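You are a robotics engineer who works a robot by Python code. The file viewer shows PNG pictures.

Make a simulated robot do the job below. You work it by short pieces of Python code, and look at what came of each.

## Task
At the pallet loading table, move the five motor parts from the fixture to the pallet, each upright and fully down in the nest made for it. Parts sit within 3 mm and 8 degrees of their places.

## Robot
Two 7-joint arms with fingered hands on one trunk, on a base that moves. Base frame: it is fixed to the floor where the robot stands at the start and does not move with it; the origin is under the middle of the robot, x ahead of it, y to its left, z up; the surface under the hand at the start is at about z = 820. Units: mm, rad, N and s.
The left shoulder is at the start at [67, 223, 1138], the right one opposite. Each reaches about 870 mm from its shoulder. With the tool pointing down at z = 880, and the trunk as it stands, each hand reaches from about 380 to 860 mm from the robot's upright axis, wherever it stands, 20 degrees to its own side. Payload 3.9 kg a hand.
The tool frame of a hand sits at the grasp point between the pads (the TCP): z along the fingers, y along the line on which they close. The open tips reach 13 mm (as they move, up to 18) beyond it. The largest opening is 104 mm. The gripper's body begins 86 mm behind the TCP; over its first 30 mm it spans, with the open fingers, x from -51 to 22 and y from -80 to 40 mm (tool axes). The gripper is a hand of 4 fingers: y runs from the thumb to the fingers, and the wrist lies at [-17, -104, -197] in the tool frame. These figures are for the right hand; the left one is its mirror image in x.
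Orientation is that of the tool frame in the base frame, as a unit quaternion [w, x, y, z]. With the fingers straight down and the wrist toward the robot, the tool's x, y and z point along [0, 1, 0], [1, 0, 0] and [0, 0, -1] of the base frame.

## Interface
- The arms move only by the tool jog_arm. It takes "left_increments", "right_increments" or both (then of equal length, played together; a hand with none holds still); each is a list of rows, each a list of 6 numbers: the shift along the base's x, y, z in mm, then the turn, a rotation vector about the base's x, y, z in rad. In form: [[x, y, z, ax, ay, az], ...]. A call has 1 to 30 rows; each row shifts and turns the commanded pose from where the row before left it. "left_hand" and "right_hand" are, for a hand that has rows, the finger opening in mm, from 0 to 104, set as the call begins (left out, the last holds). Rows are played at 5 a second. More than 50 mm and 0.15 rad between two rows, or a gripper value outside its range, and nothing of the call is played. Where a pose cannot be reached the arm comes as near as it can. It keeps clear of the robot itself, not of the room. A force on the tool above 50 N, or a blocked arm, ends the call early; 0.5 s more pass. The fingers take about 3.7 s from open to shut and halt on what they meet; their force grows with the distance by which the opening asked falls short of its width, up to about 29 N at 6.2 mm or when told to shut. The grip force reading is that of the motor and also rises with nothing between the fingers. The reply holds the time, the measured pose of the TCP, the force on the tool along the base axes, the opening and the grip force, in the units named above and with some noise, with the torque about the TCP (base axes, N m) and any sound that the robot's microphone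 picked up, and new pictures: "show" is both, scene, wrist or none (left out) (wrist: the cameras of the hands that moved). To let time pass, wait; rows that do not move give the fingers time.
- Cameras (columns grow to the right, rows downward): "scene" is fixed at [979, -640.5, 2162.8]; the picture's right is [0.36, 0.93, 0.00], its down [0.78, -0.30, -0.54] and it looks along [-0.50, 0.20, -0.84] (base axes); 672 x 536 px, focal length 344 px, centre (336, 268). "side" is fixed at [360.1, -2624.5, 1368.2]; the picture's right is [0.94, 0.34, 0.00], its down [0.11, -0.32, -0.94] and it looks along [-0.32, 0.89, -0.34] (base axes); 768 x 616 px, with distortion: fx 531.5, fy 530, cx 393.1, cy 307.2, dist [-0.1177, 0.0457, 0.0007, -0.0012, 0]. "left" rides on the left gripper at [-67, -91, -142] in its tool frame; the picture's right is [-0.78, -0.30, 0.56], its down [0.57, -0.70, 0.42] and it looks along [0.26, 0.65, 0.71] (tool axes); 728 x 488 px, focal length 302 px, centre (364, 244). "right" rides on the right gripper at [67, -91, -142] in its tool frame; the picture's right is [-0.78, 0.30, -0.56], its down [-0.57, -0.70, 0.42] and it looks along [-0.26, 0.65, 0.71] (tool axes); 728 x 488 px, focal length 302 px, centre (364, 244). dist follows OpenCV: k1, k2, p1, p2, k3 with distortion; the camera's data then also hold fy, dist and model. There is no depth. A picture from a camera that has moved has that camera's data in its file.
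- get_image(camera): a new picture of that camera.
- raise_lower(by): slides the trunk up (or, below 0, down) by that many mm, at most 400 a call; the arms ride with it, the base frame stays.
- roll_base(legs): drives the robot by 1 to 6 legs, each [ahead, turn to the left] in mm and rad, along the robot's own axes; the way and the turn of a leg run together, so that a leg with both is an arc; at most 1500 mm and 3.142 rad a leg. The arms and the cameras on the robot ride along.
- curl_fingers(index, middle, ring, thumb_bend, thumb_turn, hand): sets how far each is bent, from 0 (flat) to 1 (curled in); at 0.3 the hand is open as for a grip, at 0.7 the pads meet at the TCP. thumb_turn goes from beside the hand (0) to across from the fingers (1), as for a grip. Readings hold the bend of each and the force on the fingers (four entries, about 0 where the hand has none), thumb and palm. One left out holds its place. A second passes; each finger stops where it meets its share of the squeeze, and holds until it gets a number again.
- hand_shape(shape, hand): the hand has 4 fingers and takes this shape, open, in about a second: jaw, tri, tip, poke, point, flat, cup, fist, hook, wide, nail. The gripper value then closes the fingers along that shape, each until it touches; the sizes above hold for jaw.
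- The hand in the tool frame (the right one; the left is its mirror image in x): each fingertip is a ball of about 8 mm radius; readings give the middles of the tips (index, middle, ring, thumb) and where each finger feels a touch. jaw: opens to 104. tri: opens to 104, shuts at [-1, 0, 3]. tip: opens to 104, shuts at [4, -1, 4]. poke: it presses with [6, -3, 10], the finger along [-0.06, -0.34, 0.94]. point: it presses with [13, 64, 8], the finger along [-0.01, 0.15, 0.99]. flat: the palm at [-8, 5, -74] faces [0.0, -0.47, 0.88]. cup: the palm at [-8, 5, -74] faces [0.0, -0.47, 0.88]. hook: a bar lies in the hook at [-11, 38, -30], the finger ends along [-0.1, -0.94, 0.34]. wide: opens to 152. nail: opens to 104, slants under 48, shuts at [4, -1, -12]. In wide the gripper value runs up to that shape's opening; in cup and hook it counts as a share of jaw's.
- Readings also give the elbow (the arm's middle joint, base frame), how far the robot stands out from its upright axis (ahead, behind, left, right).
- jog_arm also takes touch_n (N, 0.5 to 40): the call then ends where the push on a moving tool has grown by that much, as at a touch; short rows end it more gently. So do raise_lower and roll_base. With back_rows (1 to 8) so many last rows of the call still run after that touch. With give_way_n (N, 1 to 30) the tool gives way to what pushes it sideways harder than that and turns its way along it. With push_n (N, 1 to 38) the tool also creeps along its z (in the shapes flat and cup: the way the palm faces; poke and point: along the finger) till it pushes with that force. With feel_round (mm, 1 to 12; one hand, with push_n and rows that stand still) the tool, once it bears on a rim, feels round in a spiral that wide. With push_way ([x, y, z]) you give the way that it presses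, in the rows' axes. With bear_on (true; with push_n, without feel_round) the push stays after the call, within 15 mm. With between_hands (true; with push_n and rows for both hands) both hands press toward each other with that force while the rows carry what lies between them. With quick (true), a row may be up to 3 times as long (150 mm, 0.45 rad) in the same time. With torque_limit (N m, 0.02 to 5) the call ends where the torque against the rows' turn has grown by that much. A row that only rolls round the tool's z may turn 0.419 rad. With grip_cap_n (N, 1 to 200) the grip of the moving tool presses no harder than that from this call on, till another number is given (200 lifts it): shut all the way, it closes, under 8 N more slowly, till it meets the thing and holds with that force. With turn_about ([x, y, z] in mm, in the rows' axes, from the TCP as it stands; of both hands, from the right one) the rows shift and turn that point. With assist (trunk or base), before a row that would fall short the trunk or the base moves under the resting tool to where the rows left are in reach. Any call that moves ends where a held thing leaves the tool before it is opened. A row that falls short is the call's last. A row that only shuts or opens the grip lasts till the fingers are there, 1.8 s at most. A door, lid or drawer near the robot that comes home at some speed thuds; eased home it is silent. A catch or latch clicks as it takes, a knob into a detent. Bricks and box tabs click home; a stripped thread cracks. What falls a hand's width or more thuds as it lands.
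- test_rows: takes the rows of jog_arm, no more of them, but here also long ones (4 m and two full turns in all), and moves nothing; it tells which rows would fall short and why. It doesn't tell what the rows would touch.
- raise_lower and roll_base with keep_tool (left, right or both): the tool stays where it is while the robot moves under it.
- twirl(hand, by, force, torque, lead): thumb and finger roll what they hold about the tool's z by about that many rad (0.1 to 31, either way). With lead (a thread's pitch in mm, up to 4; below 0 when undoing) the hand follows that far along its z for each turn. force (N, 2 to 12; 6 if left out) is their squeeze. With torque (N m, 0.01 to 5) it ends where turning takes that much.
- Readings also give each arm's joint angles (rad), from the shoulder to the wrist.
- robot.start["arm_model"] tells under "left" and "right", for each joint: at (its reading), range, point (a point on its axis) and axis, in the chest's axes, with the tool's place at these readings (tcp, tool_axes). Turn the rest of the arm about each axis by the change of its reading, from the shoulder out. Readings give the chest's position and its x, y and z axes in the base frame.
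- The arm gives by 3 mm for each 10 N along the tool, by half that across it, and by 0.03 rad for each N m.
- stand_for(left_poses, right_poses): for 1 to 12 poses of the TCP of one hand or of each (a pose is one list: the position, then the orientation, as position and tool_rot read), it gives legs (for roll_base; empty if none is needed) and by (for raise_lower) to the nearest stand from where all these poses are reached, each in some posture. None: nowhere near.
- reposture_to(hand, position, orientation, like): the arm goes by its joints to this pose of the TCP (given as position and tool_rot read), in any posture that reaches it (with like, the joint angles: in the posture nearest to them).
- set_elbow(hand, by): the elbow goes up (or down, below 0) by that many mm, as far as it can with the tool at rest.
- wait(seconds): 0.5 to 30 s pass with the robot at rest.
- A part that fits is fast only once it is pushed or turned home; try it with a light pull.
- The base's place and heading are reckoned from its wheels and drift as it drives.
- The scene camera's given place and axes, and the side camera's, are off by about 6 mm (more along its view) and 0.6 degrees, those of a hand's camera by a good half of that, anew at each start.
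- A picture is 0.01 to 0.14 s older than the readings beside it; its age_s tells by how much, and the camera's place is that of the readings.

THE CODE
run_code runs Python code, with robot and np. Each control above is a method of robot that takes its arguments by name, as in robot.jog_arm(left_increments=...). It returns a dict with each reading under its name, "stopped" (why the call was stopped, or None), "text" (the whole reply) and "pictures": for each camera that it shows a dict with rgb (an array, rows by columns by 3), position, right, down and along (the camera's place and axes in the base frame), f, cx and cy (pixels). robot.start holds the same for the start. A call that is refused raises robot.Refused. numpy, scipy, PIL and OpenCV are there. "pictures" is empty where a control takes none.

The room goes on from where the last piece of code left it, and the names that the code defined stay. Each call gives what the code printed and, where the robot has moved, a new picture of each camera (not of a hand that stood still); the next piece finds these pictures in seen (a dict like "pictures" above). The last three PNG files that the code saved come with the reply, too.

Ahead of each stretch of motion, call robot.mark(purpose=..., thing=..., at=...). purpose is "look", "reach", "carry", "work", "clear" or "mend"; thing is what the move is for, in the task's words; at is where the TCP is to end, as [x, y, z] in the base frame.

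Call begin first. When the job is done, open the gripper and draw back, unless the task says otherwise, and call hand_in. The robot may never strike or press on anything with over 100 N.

Request:
begin()

```text
The code runs in /workdir/runs/start0.
clock: 0.0
left_position: [425.5, 431.6, 1068.0]
left_tool_rot: [0.0, 0.707, 0.707, -0.001]
left_contact_force: [0.1, 1.8, -0.2]
left_wrist_torque: [-0.01, 0.02, 0.02]
left_grip_width: 103.6
left_grasp_force: 0.0
left_shape: jaw
left_bend: [0.3, 0.3, 0.3, 0.3, 0.98]
left_finger forces: [0.0, 0.0, 0.0, 0.0, 0.1, 0.0]
left_fingertips: [[-11.8, 58.7, 2.8], [10.5, 59.8, 3.9], [34.0, 59.6, 0.4], [-0.1, -59.7, 1.3]]
left_joint angles: [-0.159, 1.129, 0.735, 2.316, 1.3, -1.681, 0.386]
left_elbow: [59.1, 491.8, 1031.3]
right_position: [581.5, -80.1, 1064.8]
right_tool_rot: [0.0, 0.707, 0.708, 0.0]
right_contact_force: [0.3, -0.7, -0.7]
right_wrist_torque: [-0.03, 0.04, 0.02]
right_grip_width: 103.9
right_grasp_force: 0.0
right_shape: jaw
right_bend: [0.3, 0.3, 0.3, 0.3, 0.98]
right_finger forces: [0.1, 0.0, 0.0, 0.1, 0.1, 0.0]
right_fingertips: [[12.2, 59.3, 3.4], [-11.4, 59.9, 3.9], [-34.5, 59.4, -0.3], [-0.8, -60.0, 0.4]]
right_joint angles: [1.276, 0.951, -0.744, 1.731, -2.086, 1.604, -2.243]
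right_elbow: [326.8, -382.8, 1152.1]
trunk travel left (down, up): [-591.0, 349.0]
robot x, y, heading: [-0.3, -0.8, 0.002]
stands out: [659.0, 235.0, 566.0, 462.0]
chest position: [0.6, -0.2, 1137.7]
chest axes: [[1.0, 0.0, -0.0002], [0.0, 1.0, -0.0001], [0.0002, 0.0001, 1.0]]
at 0 s; pictures: scene, right, left, side
```

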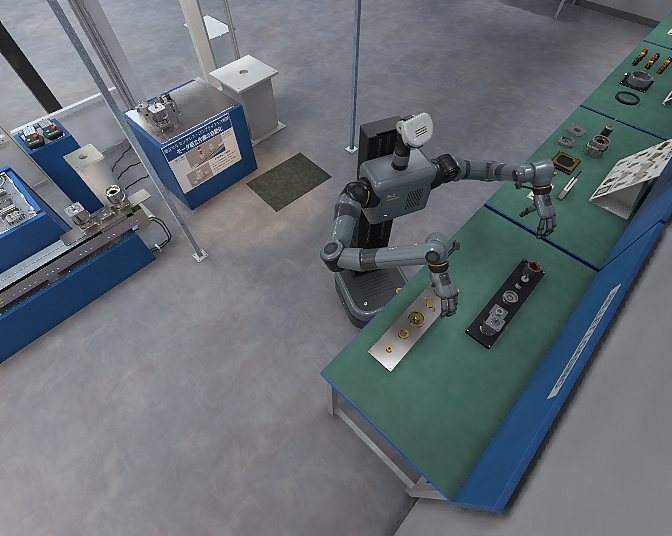

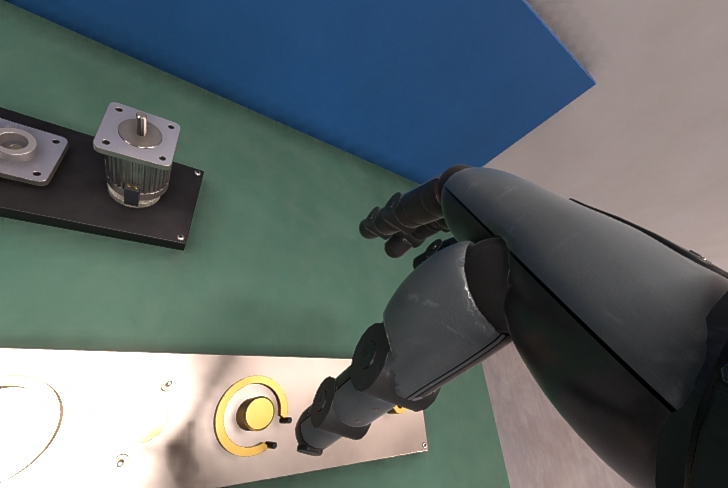

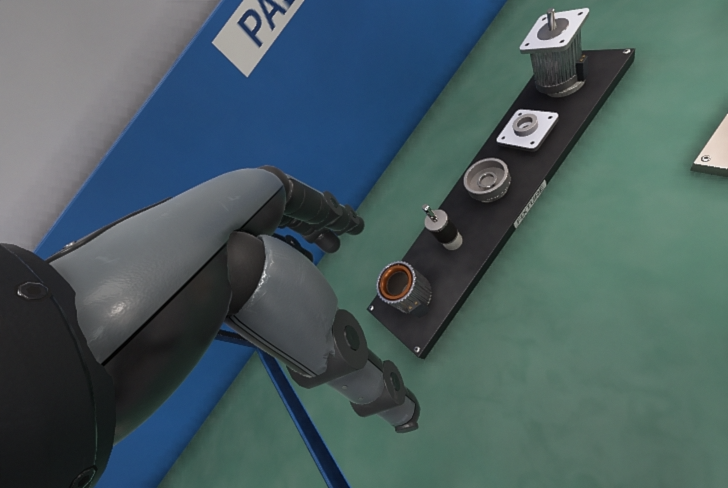

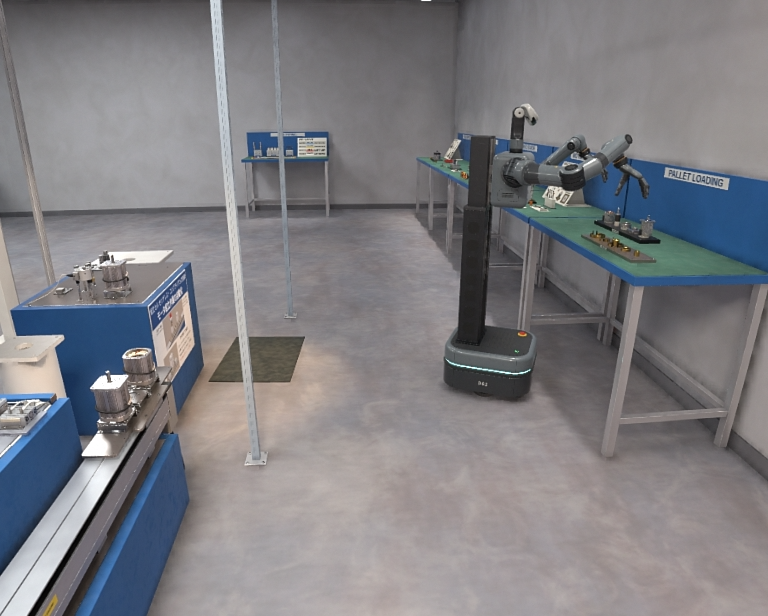

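```python
import numpy as np, cv2, os
from PIL import Image
S=robot.start
print(S.keys())
for k,p in S['pictures'].items():
    print(k,{a:(b if a!='rgb' else b.shape) for a,b in p.items()})
print(S['arm_model'])
def crop(p,box,s,name):
    im=Image.fromarray(p['rgb'] if isinstance(p,dict) else p).crop(box)
    im=im.resize((int(im.width*s),int(im.height*s)),Image.BICUBIC); im.save(name)
P0=S['pictures']
crop(P0['scene'],(350,240,570,390),6,'a.png')
crop(P0['left'],(340,0,660,370),3.5,'b.png')
crop(P0['side'],(560,190,690,280),9,'c.png')
```

```text
dict_keys(['stopped', 'text', 'clock', 'left_position', 'left_tool_rot', 'left_contact_force', 'left_wrist_torque', 'left_grip_width', 'left_grasp_force', 'left_shape', 'left_bend', 'left_finger forces', 'left_fingertips', 'left_joint angles', 'left_elbow', 'right_position', 'right_tool_rot', 'right_contact_force', 'right_wrist_torque', 'right_grip_width', 'right_grasp_force', 'right_shape', 'right_bend', 'right_finger forces', 'right_fingertips', 'right_joint angles', 'right_elbow', 'trunk travel left (down, up)', 'robot x, y, heading', 'stands out', 'chest position', 'chest axes', 'pictures', 'arm_model'])
scene {'position': array([ 979. , -640.5, 2162.8]), 'right': array([0.3622, 0.9321, 0.    ]), 'down': array([ 0.7842, -0.3047, -0.5406]), 'along': array([-0.5039,  0.1958, -0.8413]), 'f': 343.5, 'cx': 336.0, 'cy': 268.0, 'age_s': 0.032, 'rgb': (536, 672, 3)}
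right {'position': array([ 491.9,  -13.3, 1205.5]), 'right': array([ 0.2968, -0.7756,  0.5572]), 'down': array([-0.7015, -0.5729, -0.4239]), 'along': array([ 0.648 , -0.2649, -0.714 ]), 'f': 302.0, 'cx': 364.0, 'cy': 244.0, 'age_s': 0.037, 'rgb': (488, 728, 3)}
left {'position': array([ 334.8,  365.4, 1212.8]), 'right': array([-0.2968, -0.7755, -0.5573]), 'down': array([-0.7005,  0.5733, -0.4248]), 'along': array([ 0.649 ,  0.2644, -0.7133]), 'f': 302.0, 'cx': 364.0, 'cy': 244.0, 'age_s': 0.041, 'rgb': (488, 728, 3)}
side {'position': array([  360.1, -2624.5,  1368.2]), 'right': array([0.9415, 0.3371, 0.    ]), 'down': array([ 0.1144, -0.3195, -0.9407]), 'along': array([-0.3171,  0.8856, -0.3393]), 'f': 531.5, 'cx': 393.1, 'cy': 307.2, 'fy': 530.0, 'dist': array([-0.1177,  0.0457,  0.0007, -0.0012,  0.    ]), 'model': 'radial', 'age_s': 0.034, 'rgb': (616, 768, 3)}
{'left': {'at': [-0.15917, 1.12993, 0.73426, 2.3157, 1.30044, -1.68128, 0.38624], 'range': [[-1.15192, 2.96706], [-0.40143, 2.56563], [-2.56563, 2.56563], [0.03491, 2.51327], [-2.86234, 2.86234], [-2.00713, 2.00713], [-3.00197, 3.00197]], 'point': [[69.8, 153.4, 0.1], [66.6, 222.9, 0.3], [57.3, 301.1, -35.9], [59.8, 493.3, -106.1], [146.8, 478.7, -35.4], [320.3, 449.0, 127.4], [353.5, 449.0, 83.5]], 'axis': [[0.0, -0.9553, -0.2956], [0.9874, 0.0469, -0.1513], [0.107, -0.9019, 0.4184], [0.5748, -0.2873, -0.7662], [-0.6689, 0.3744, -0.6422], [-0.3007, -0.9264, -0.2268], [-0.6019, -0.0001, 0.7985]], 'slides': [False, False, False, False, False, False, False], 'tcp': [424.8, 432.2, -69.1], 'tool_axes': [[-0.0002, 1.0, 0.0], [1.0, 0.0002, 0.0002], [0.0002, 0.0, -1.0]]}, 'right': {'at': [1.27601, 0.95051, -0.74334, 1.73084, -2.08532, 1.60448, -2.24345], 'range': [[-1.15192, 2.96706], [-0.40143, 2.56563], [-2.56563,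 2.56563], [0.03491, 2.51327], [-2.86234, 2.86234], [-2.00713, 2.00713], [-3.00197, 3.00197]], 'point': [[69.8, -153.7, 0.1], [89.5, -218.9, 14.0], [155.5, -275.0, 10.4], [327.7, -385.4, 13.8], [405.0, -315.9, 58.3], [477.0, -96.4, 122.5], [510.1, -96.3, 78.6]], 'axis': [[0.0, -0.9554, 0.2954], [-0.2903, -0.2827, -0.9142], [0.7615, -0.6468, -0.0418], [-0.2302, -0.3302, 0.9154], [0.4768, 0.7818, 0.4019], [-0.6252, 0.623, -0.4702], [0.6015, 0.0007, -0.7989]], 'slides': [False, False, False, False, False, False, False], 'tcp': [581.4, -79.4, -74.1], 'tool_axes': [[-0.0006, 1.0, 0.0005], [1.0, 0.0006, -0.0004], [-0.0004, 0.0005, -1.0]]}}
at 0 s; pictures: a.png, b.png, c.png
```

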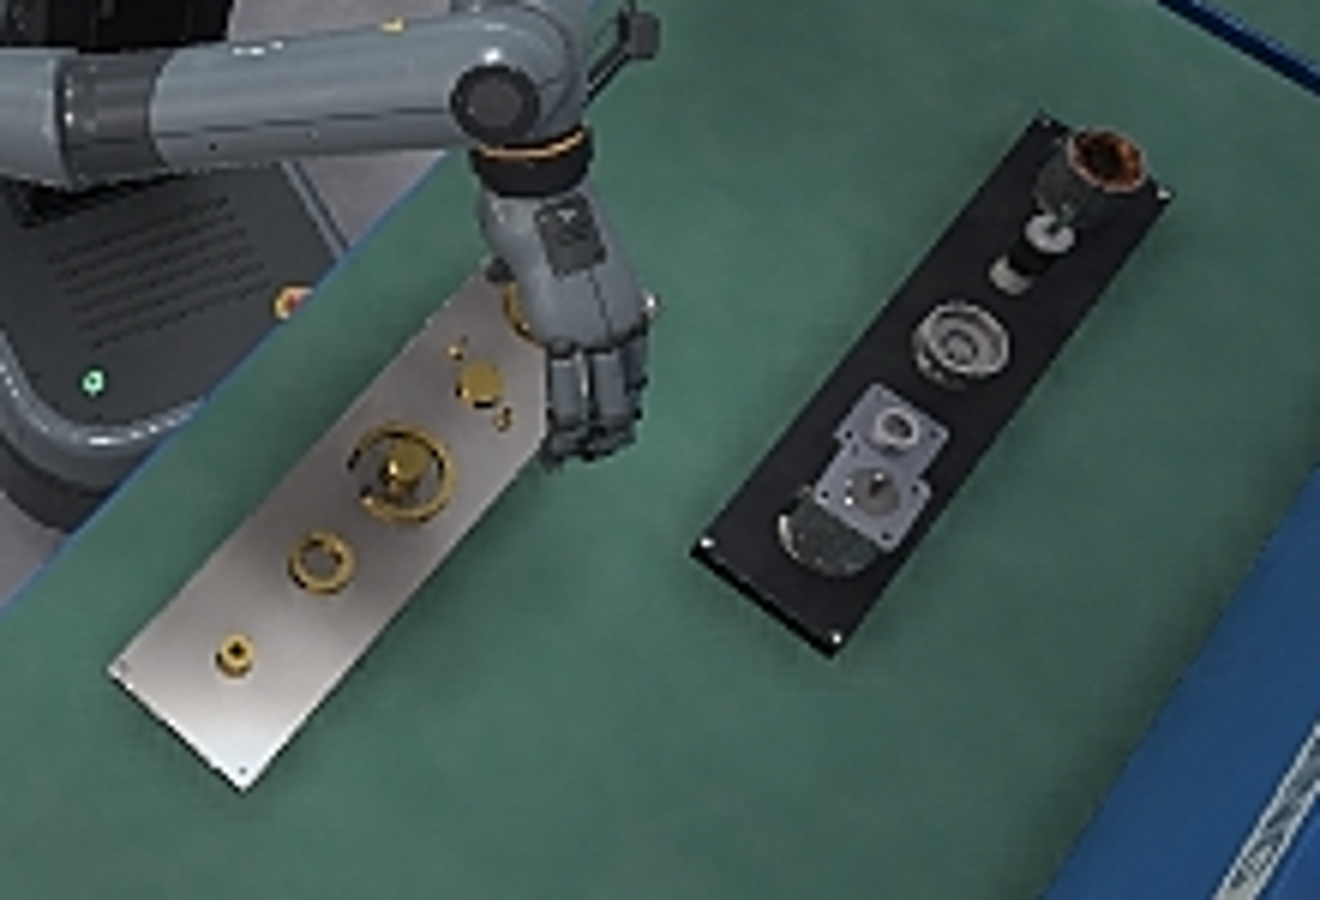

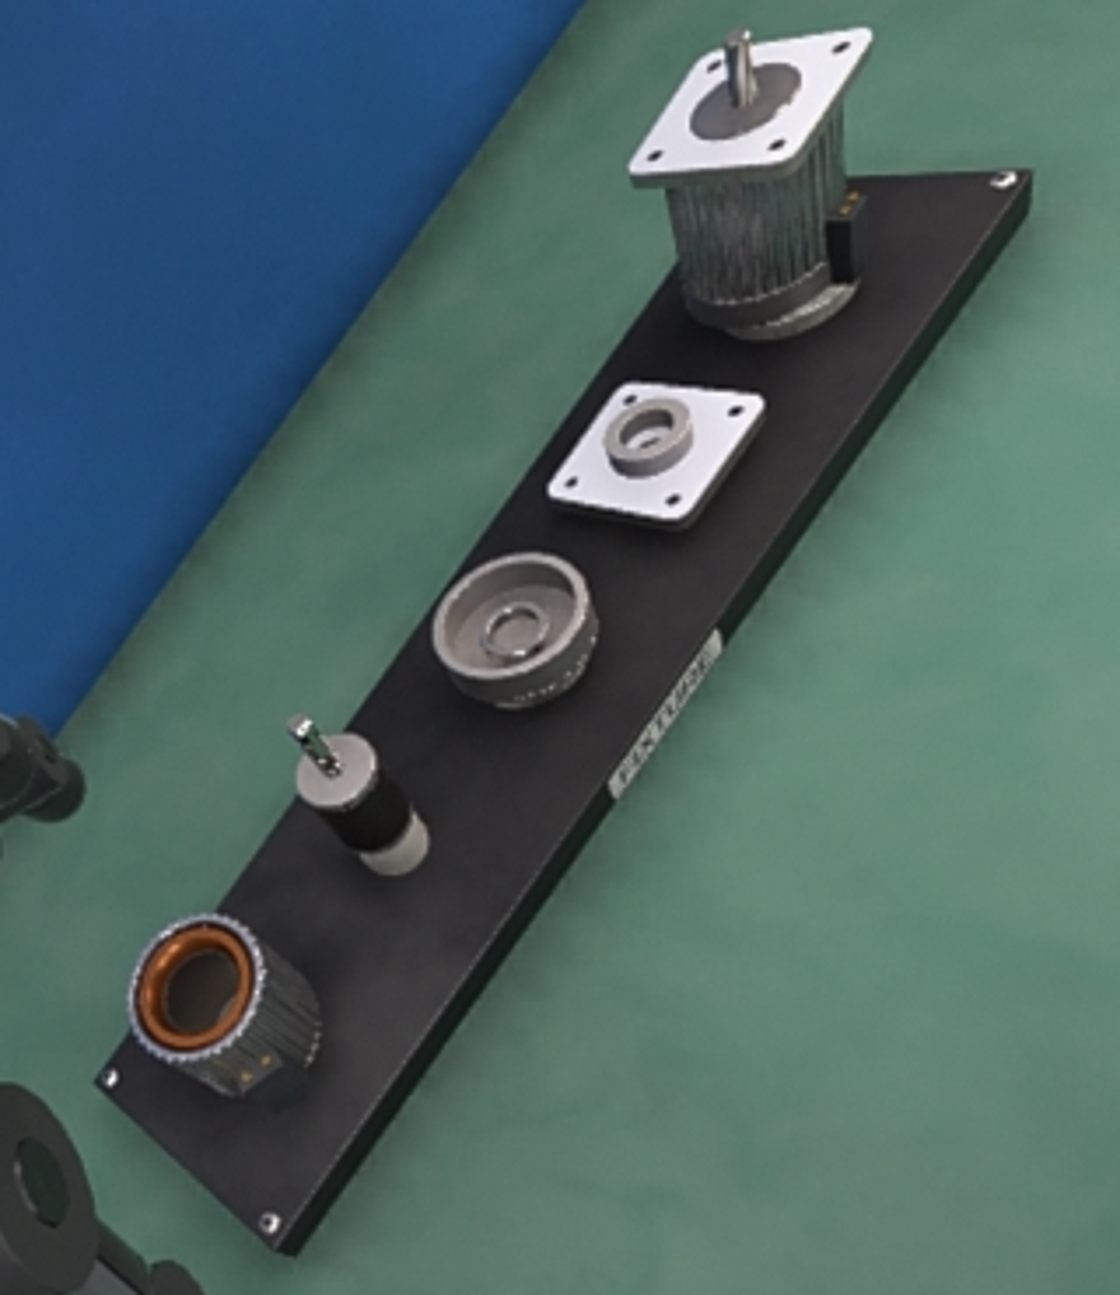

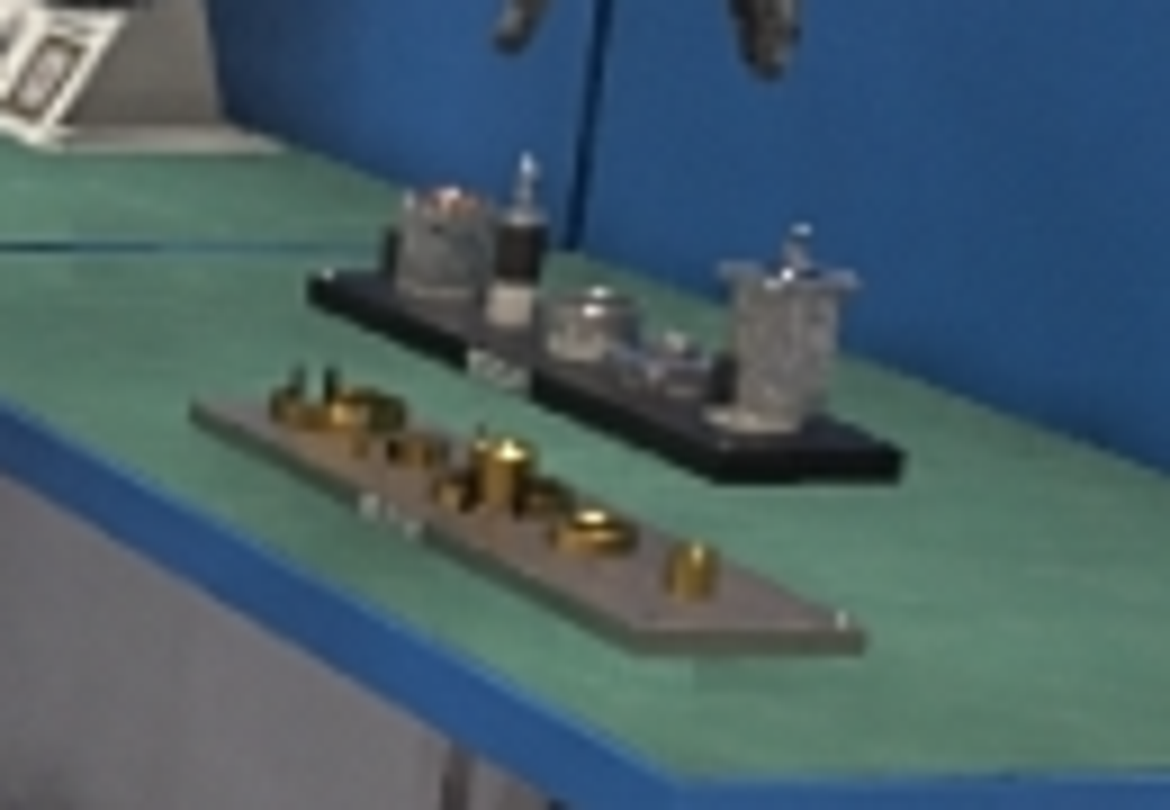

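```python
crop(P0['right'],(0,330,450,488),3.4,'a.png')
crop(P0['right'],(0,80,230,260),6,'b.png')
r=robot.get_image(camera='right'); print(r.keys() if isinstance(r,dict) else type(r))
print(r.get('text'))
```

```text
dict_keys(['stopped', 'text', 'taken', 'pictures'])
taken
at 0 s; pictures: a.png, b.png
```

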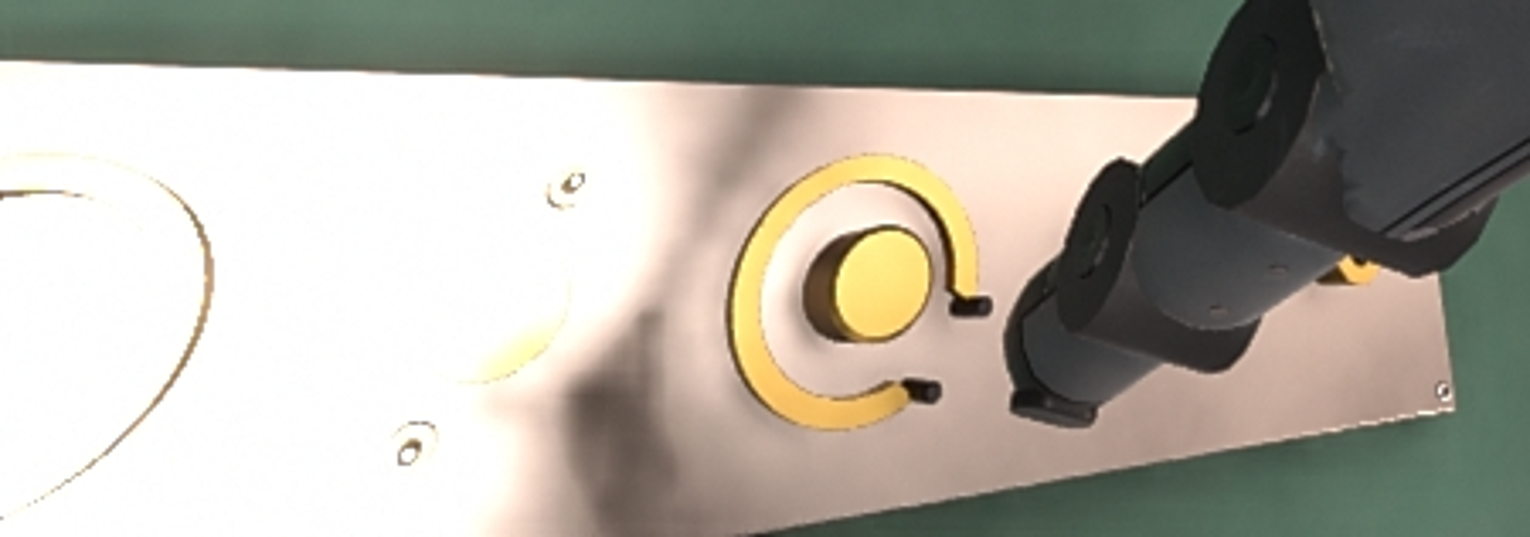

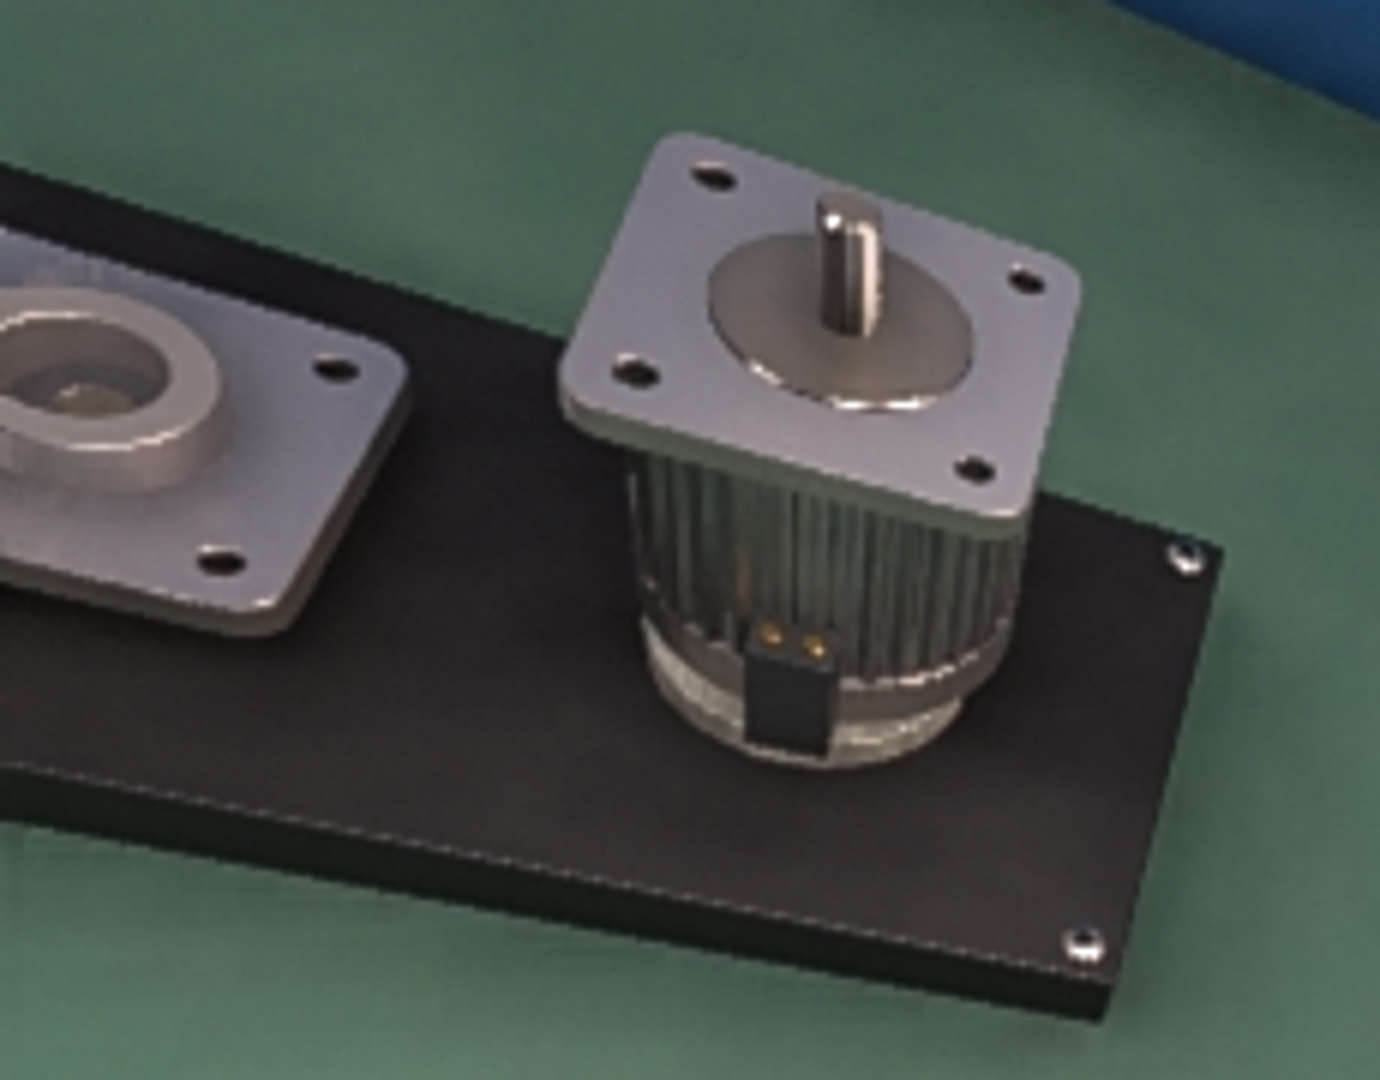

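```python
def avg(cam,n=8):
    ps=[robot.get_image(camera=cam)['pictures'][cam] for i in range(n)]
    p=dict(ps[0]); p['rgbf']=np.mean([q['rgb'].astype(float) for q in ps],0); p['rgb']=np.clip(p['rgbf']+.5,0,255).astype(np.uint8)
    for k in ['position','right','down','along']:
        p[k]=np.mean([q[k] for q in ps],0)
    print(cam,'pos sd',np.std([q['position'] for q in ps],0))
    return p
A0={c:avg(c,10) for c in ['scene','side','left','right']}
def ray(p,uv):
    u,v=uv
    if 'dist' in p:
        K=np.array([[p['f'],0,p['cx']],[0,p['fy'],p['cy']],[0,0,1]])
        x,y=cv2.undistortPoints(np.array([[[u,v]]],float),K,p['dist'])[0,0]
    else: x,y=(u-p['cx'])/p['f'],(v-p['cy'])/p['f']
    d=p['along']+x*p['right']+y*p['down']; return p['position'],d/np.linalg.norm(d)
def onz(p,uv,z):
    o,d=ray(p,uv); return o+d*(z-o[2])/d[2]
def proj(p,X):
    X=np.asarray(X,float)-p['position']
    x=X@p['right']/(X@p['along']); y=X@p['down']/(X@p['along'])
    if 'dist' in p:
        k1,k2,p1,p2,k3=p['dist']; r2=x*x+y*y; f=1+k1*r2+k2*r2*r2
        x,y=x*f+2*p1*x*y+p2*(r2+2*x*x),y*f+p1*(r2+2*y*y)+2*p2*x*y
        return np.stack([p['cx']+p['f']*x,p['cy']+p['fy']*y],-1)
    return np.stack([p['cx']+p['f']*x,p['cy']+p['f']*y],-1)
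def tri(obs):
    A=np.zeros((3,3));b=np.zeros(3)
    for p,uv in obs:
        o,d=ray(p,uv);M=np.eye(3)-np.outer(d,d);A+=M;b+=M@o
    X=np.linalg.solve(A,b)
    return X,[np.round(proj(p,X)-uv,2) for p,uv in obs]
np.set_printoptions(precision=2,suppress=True,linewidth=150)
L=lambda x,y:(340+x/3.5,y/3.5)
R=lambda x,y:(x/6,80+y/6)
for n,l,r in [('screw near',L(1005,180),R(1083,941)),('m hole1',L(654,156),R(713,177)),('m hole2',L(714,66),R(1025,281)),('m hole3',L(841,47),R(974,469)),('m hole4',L(777,145),R(636,372)),('f hole a',L(630,399),R(336,369)),('f hole b',L(736,411),R(221,561)),('shaft top',L(738,36),R(848,208))]:
    print(n,*tri([(A0['left'],l),(A0['right'],r)]))
crop(A0['scene'],(350,240,570,390),6,'a.png')
crop(A0['side'],(570,200,670,270),14,'c.png')
```

```text
scene pos sd [0.00000000e+00 0.00000000e+00 4.54747351e-13]
side pos sd [5.68434189e-14 0.00000000e+00 2.27373675e-13]
left pos sd [5.68434189e-14 5.68434189e-14 2.27373675e-13]
right pos sd [0. 0. 0.]
screw near [658.79  62.44 850.81] [array([1.65, 0.61]), array([ 0.49, -1.78])]
m hole1 [695.98 161.85 931.78] [array([1.42, 1.03]), array([ 0.59, -2.37])]
m hole2 [715.   124.94 931.79] [array([1.26, 0.92]), array([ 0.53, -1.96])]
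m hole3 [678.44 105.86 931.5 ] [array([1.51, 0.89]), array([ 0.59, -2.11])]
m hole4 [659.54 142.88 931.34] [array([1.55, 0.93]), array([ 0.64, -2.33])]
f hole a [668.56 203.2  866.46] [array([1.72, 1.05]), array([ 0.76, -2.71])]
f hole b [631.18 185.97 865.93] [array([1.91, 1.  ]), array([ 0.89, -2.79])]
shaft top [686.86 133.9  955.99] [array([1.13, 0.84]), array([ 0.48, -1.86])]
at 0 s; pictures: a.png, c.png
```

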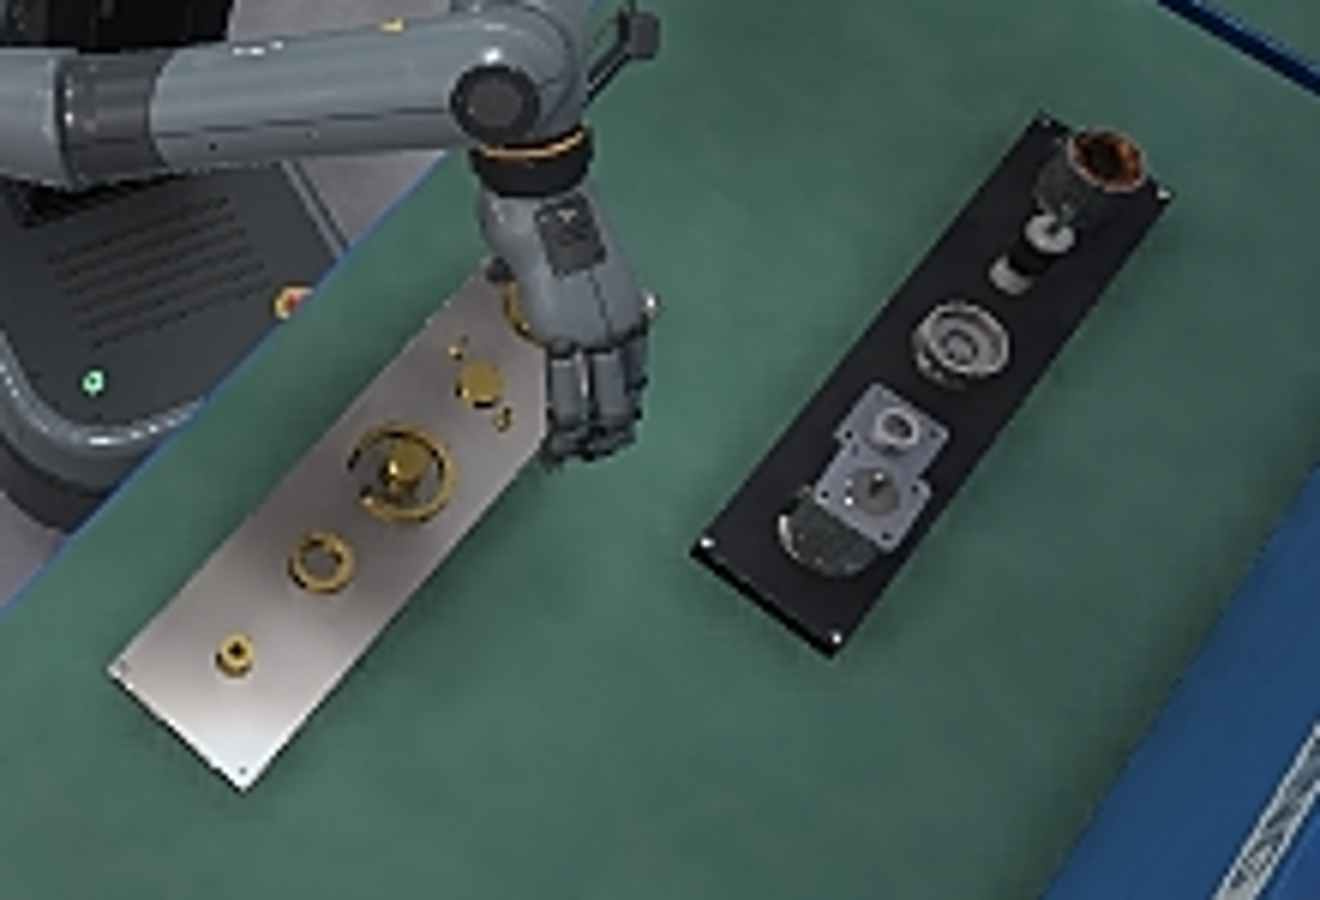

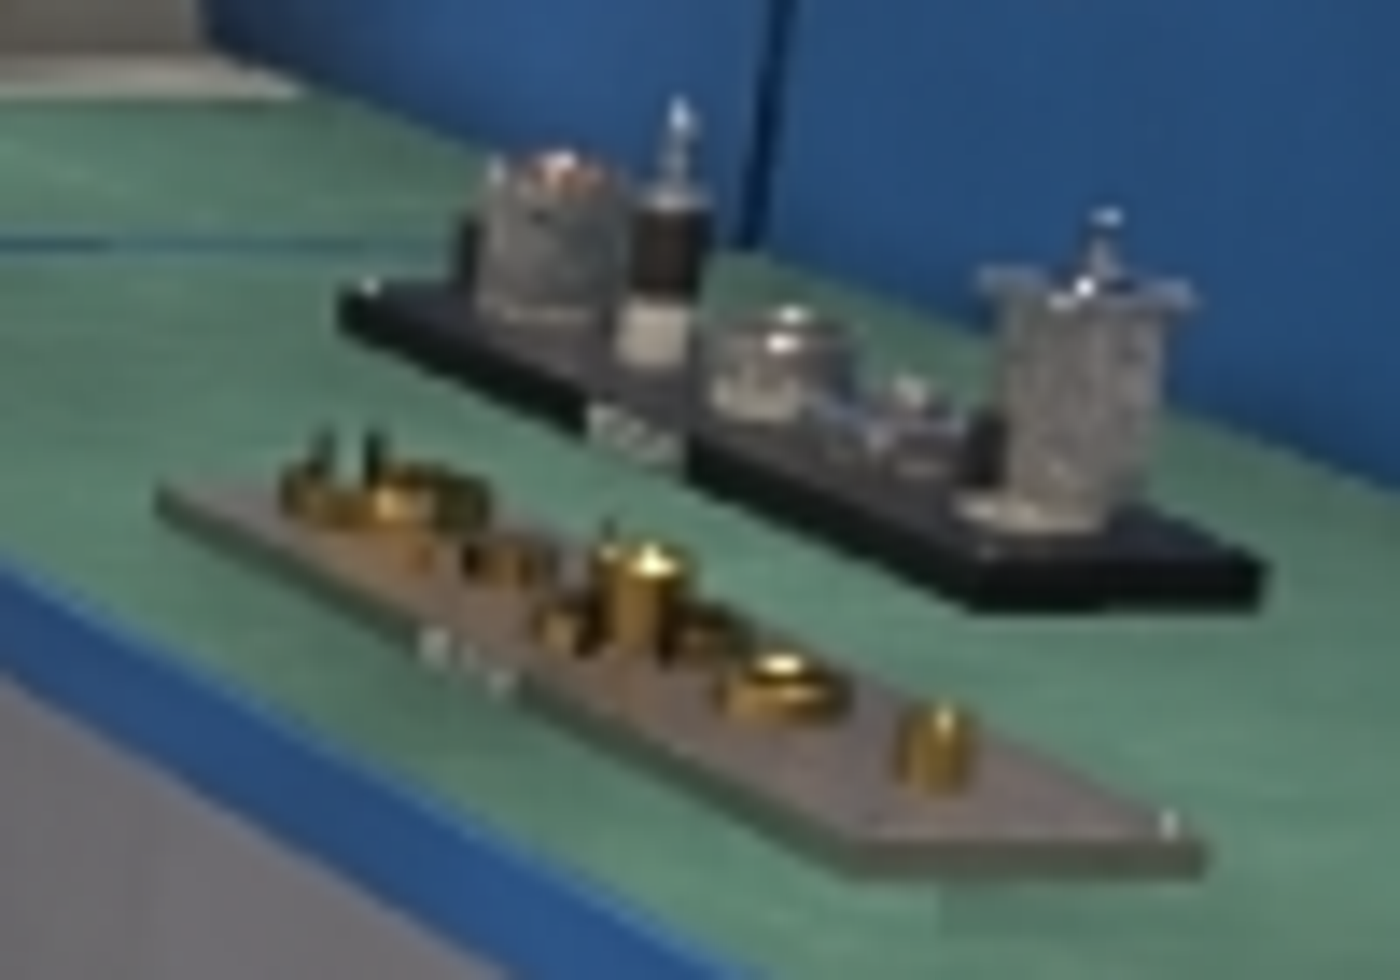

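```python
from PIL import ImageDraw
def ortho(p,z,xr,yr,s=3,grid=20,name=None,gain=1,interp=cv2.INTER_CUBIC):
    # up = +x, right = -y
    xs=xr[1]-(np.arange(int((xr[1]-xr[0])*s))+.5)/s; ys=yr[1]-(np.arange(int((yr[1]-yr[0])*s))+.5)/s
    Y,X=np.meshgrid(ys,xs); uv=proj(p,np.stack([X,Y,np.full_like(X,z)],-1))-0.5
    im=cv2.remap(p['rgb'],uv[...,0].astype(np.float32),uv[...,1].astype(np.float32),interp)
    im=np.clip(im.astype(float)*gain,0,255).astype(np.uint8)
    im=Image.fromarray(im); d=ImageDraw.Draw(im,'RGBA')
    if grid:
        for x in range(int(np.ceil(xr[0]/grid))*grid,int(xr[1])+1,grid):
            d.line([(0,(xr[1]-x)*s),(im.width,(xr[1]-x)*s)],fill=(0,255,255,60)); d.text((2,(xr[1]-x)*s),str(x),fill=(255,0,0,255))
        for y in range(int(np.ceil(yr[0]/grid))*grid,int(yr[1])+1,grid):
            d.line([((yr[1]-y)*s,0),((yr[1]-y)*s,im.height)],fill=(0,255,255,60)); d.text(((yr[1]-y)*s+2,2),str(y),fill=(255,0,0,255))
    if name: im.save(name)
    return im
ortho(A0['scene'],835,(300,800),(-320,500),1.8,50,'a.png')
ortho(A0['left'],848,(480,780),(20,480),3,20,'b.png')
ortho(A0['right'],835,(340,760),(-300,200),3,20,'c.png')
```

```text
at 0 s; pictures: a.png, b.png, c.png
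```

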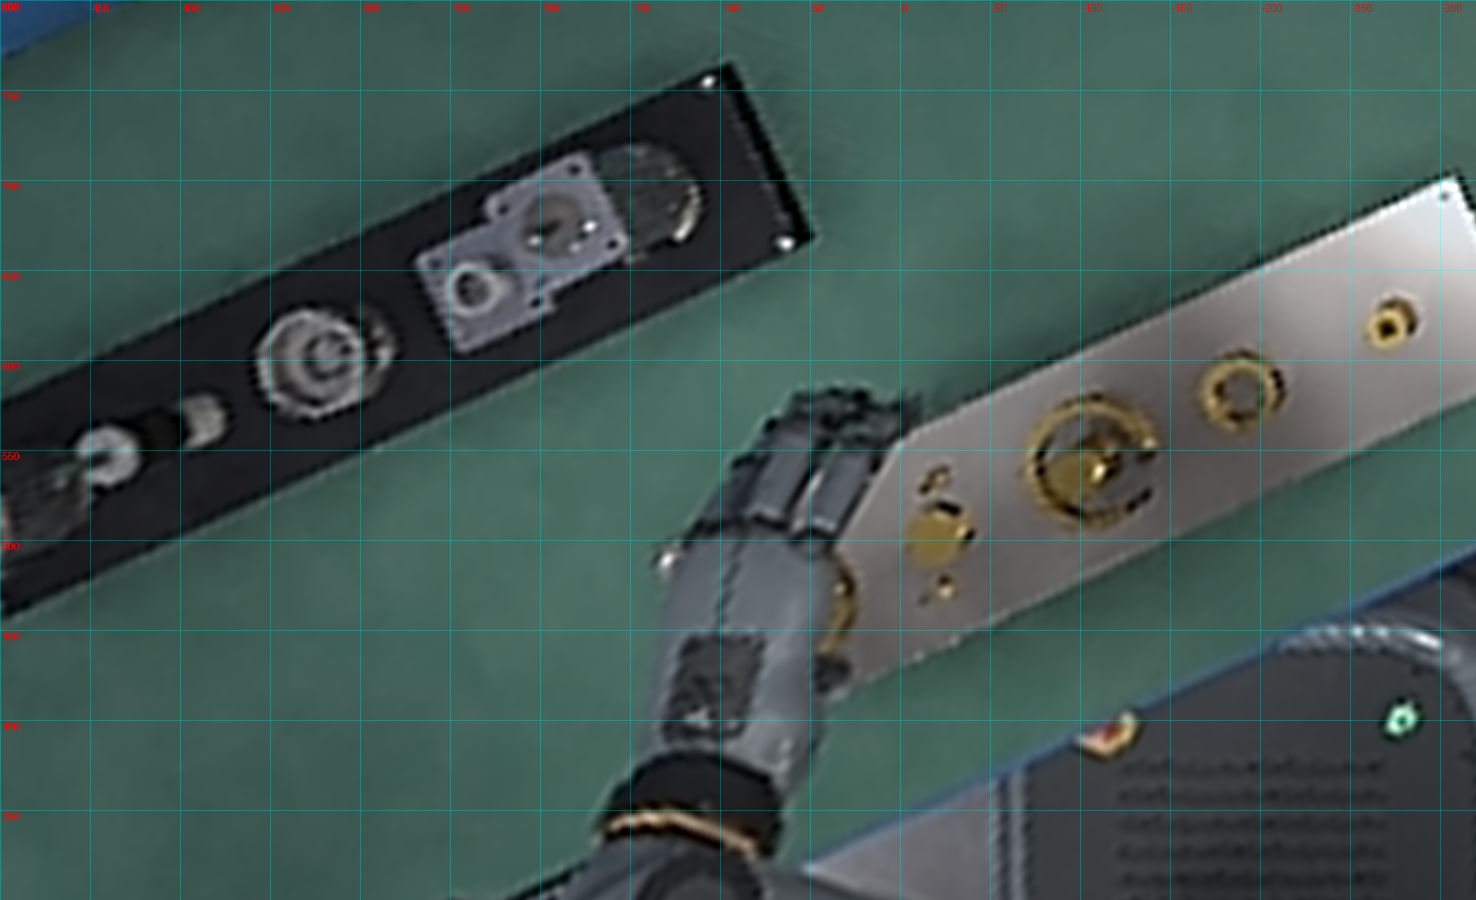

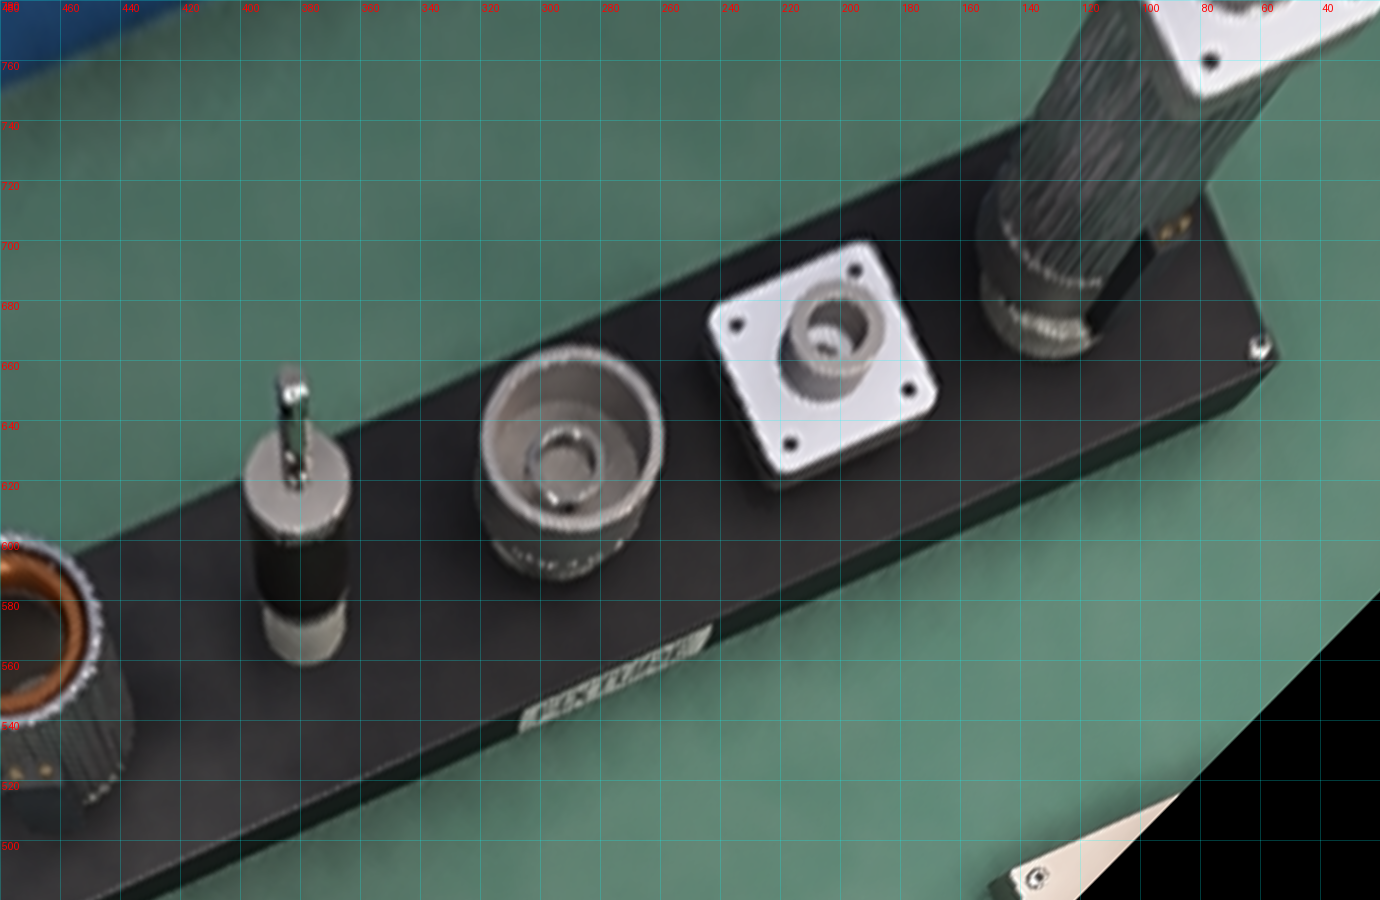

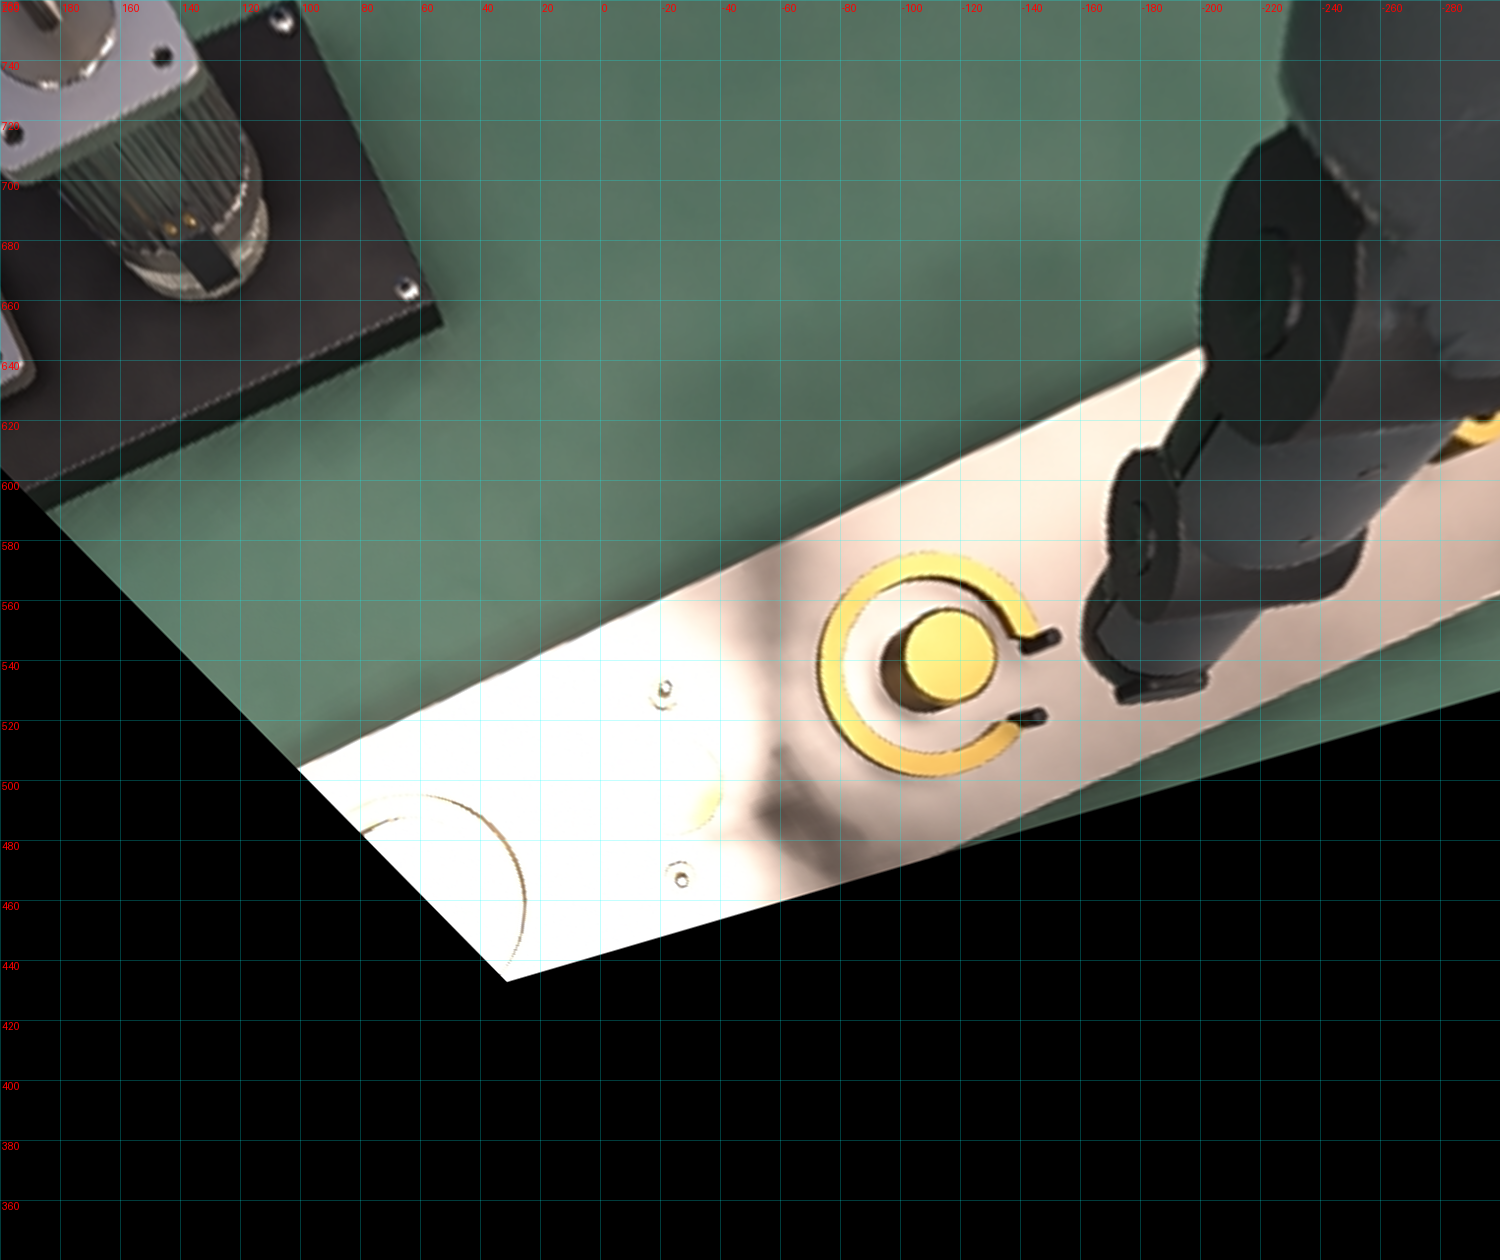

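```python
from scipy.spatial.transform import Rotation as Rot
np.set_printoptions(precision=4)
for c in ['left','right']:
    print(c,[A0[c][k] for k in ['position','right','down','along']], A0[c]['age_s'])
np.set_printoptions(precision=2)
R0=np.array([[0,1,0],[1,0,0],[0,0,-1.]]).T
def Rz(d): return Rot.from_euler('z',d,degrees=True).as_matrix()
def quat(Rm):
    q=Rot.from_matrix(Rm).as_quat(); return [float(q[3]),float(q[0]),float(q[1]),float(q[2])]
def q2R(q): return Rot.from_quat([q[1],q[2],q[3],q[0]]).as_matrix()
def pose(x,y,z,psi): return [float(x),float(y),float(z)]+quat(Rz(psi)@R0)
ps=[pose(688,130,915,24.5),pose(461,62,910,-68),pose(650,212,860,24.5),pose(499,-23,855,-40),pose(612,295,870,0),pose(578,-192,860,-30),pose(573,379,890,10),pose(617,-277,885,-35),pose(535,463,885,-40),pose(538,-108,880,20)]
print(robot.stand_for(left_poses=ps))
for p in ps: print(p[:3],robot.stand_for(left_poses=[p])['text'])
for uv in [(485,205),(321,373),(598,270),(452,500)]: print(onz(A0['scene'],uv,820))
```

```text
left [array([ 334.8,  365.4, 1212.8]), array([-0.2968, -0.7755, -0.5573]), array([-0.7005,  0.5733, -0.4248]), array([ 0.649 ,  0.2644, -0.7133])] 0.041
right [array([ 491.9,  -13.3, 1205.5]), array([ 0.2968, -0.7756,  0.5572]), array([-0.7015, -0.5729, -0.4239]), array([ 0.648 , -0.2649, -0.714 ])] 0.037
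{'stopped': None, 'text': 'legs: [[0.0, -0.785], [106.1, 0.0], [0.0, 0.785]]\nby: 0.0', 'legs': [[0.0, -0.785], [106.1, 0.0], [0.0, 0.785]], 'by': 0.0, 'pictures': {}}
[688.0, 130.0, 915.0] legs: [[75.0, 0.0]]
by: 0.0
[461.0, 62.0, 910.0] legs: []
by: 0.0
[650.0, 212.0, 860.0] legs: []
by: 0.0
[499.0, -23.0, 855.0] legs: []
by: 0.0
[612.0, 295.0, 870.0] legs: []
by: 0.0
[578.0, -192.0, 860.0] legs: [[75.0, 0.0]]
by: 0.0
[573.0, 379.0, 890.0] legs: []
by: 0.0
[617.0, -277.0, 885.0] legs: [[0.0, -0.464], [167.7, 0.0], [0.0, 0.464]]
by: 0.0
[535.0, 463.0, 885.0] legs: []
by: 0.0
[538.0, -108.0, 880.0] legs: []
by: 0.0
[ 91.31 546.43 820.  ]
[ 605.46 -557.85  820.  ]
[624.28 798.54 820.  ]
[1143.8  -301.27  820.  ]
at 0 s; pictures: scene, side
```

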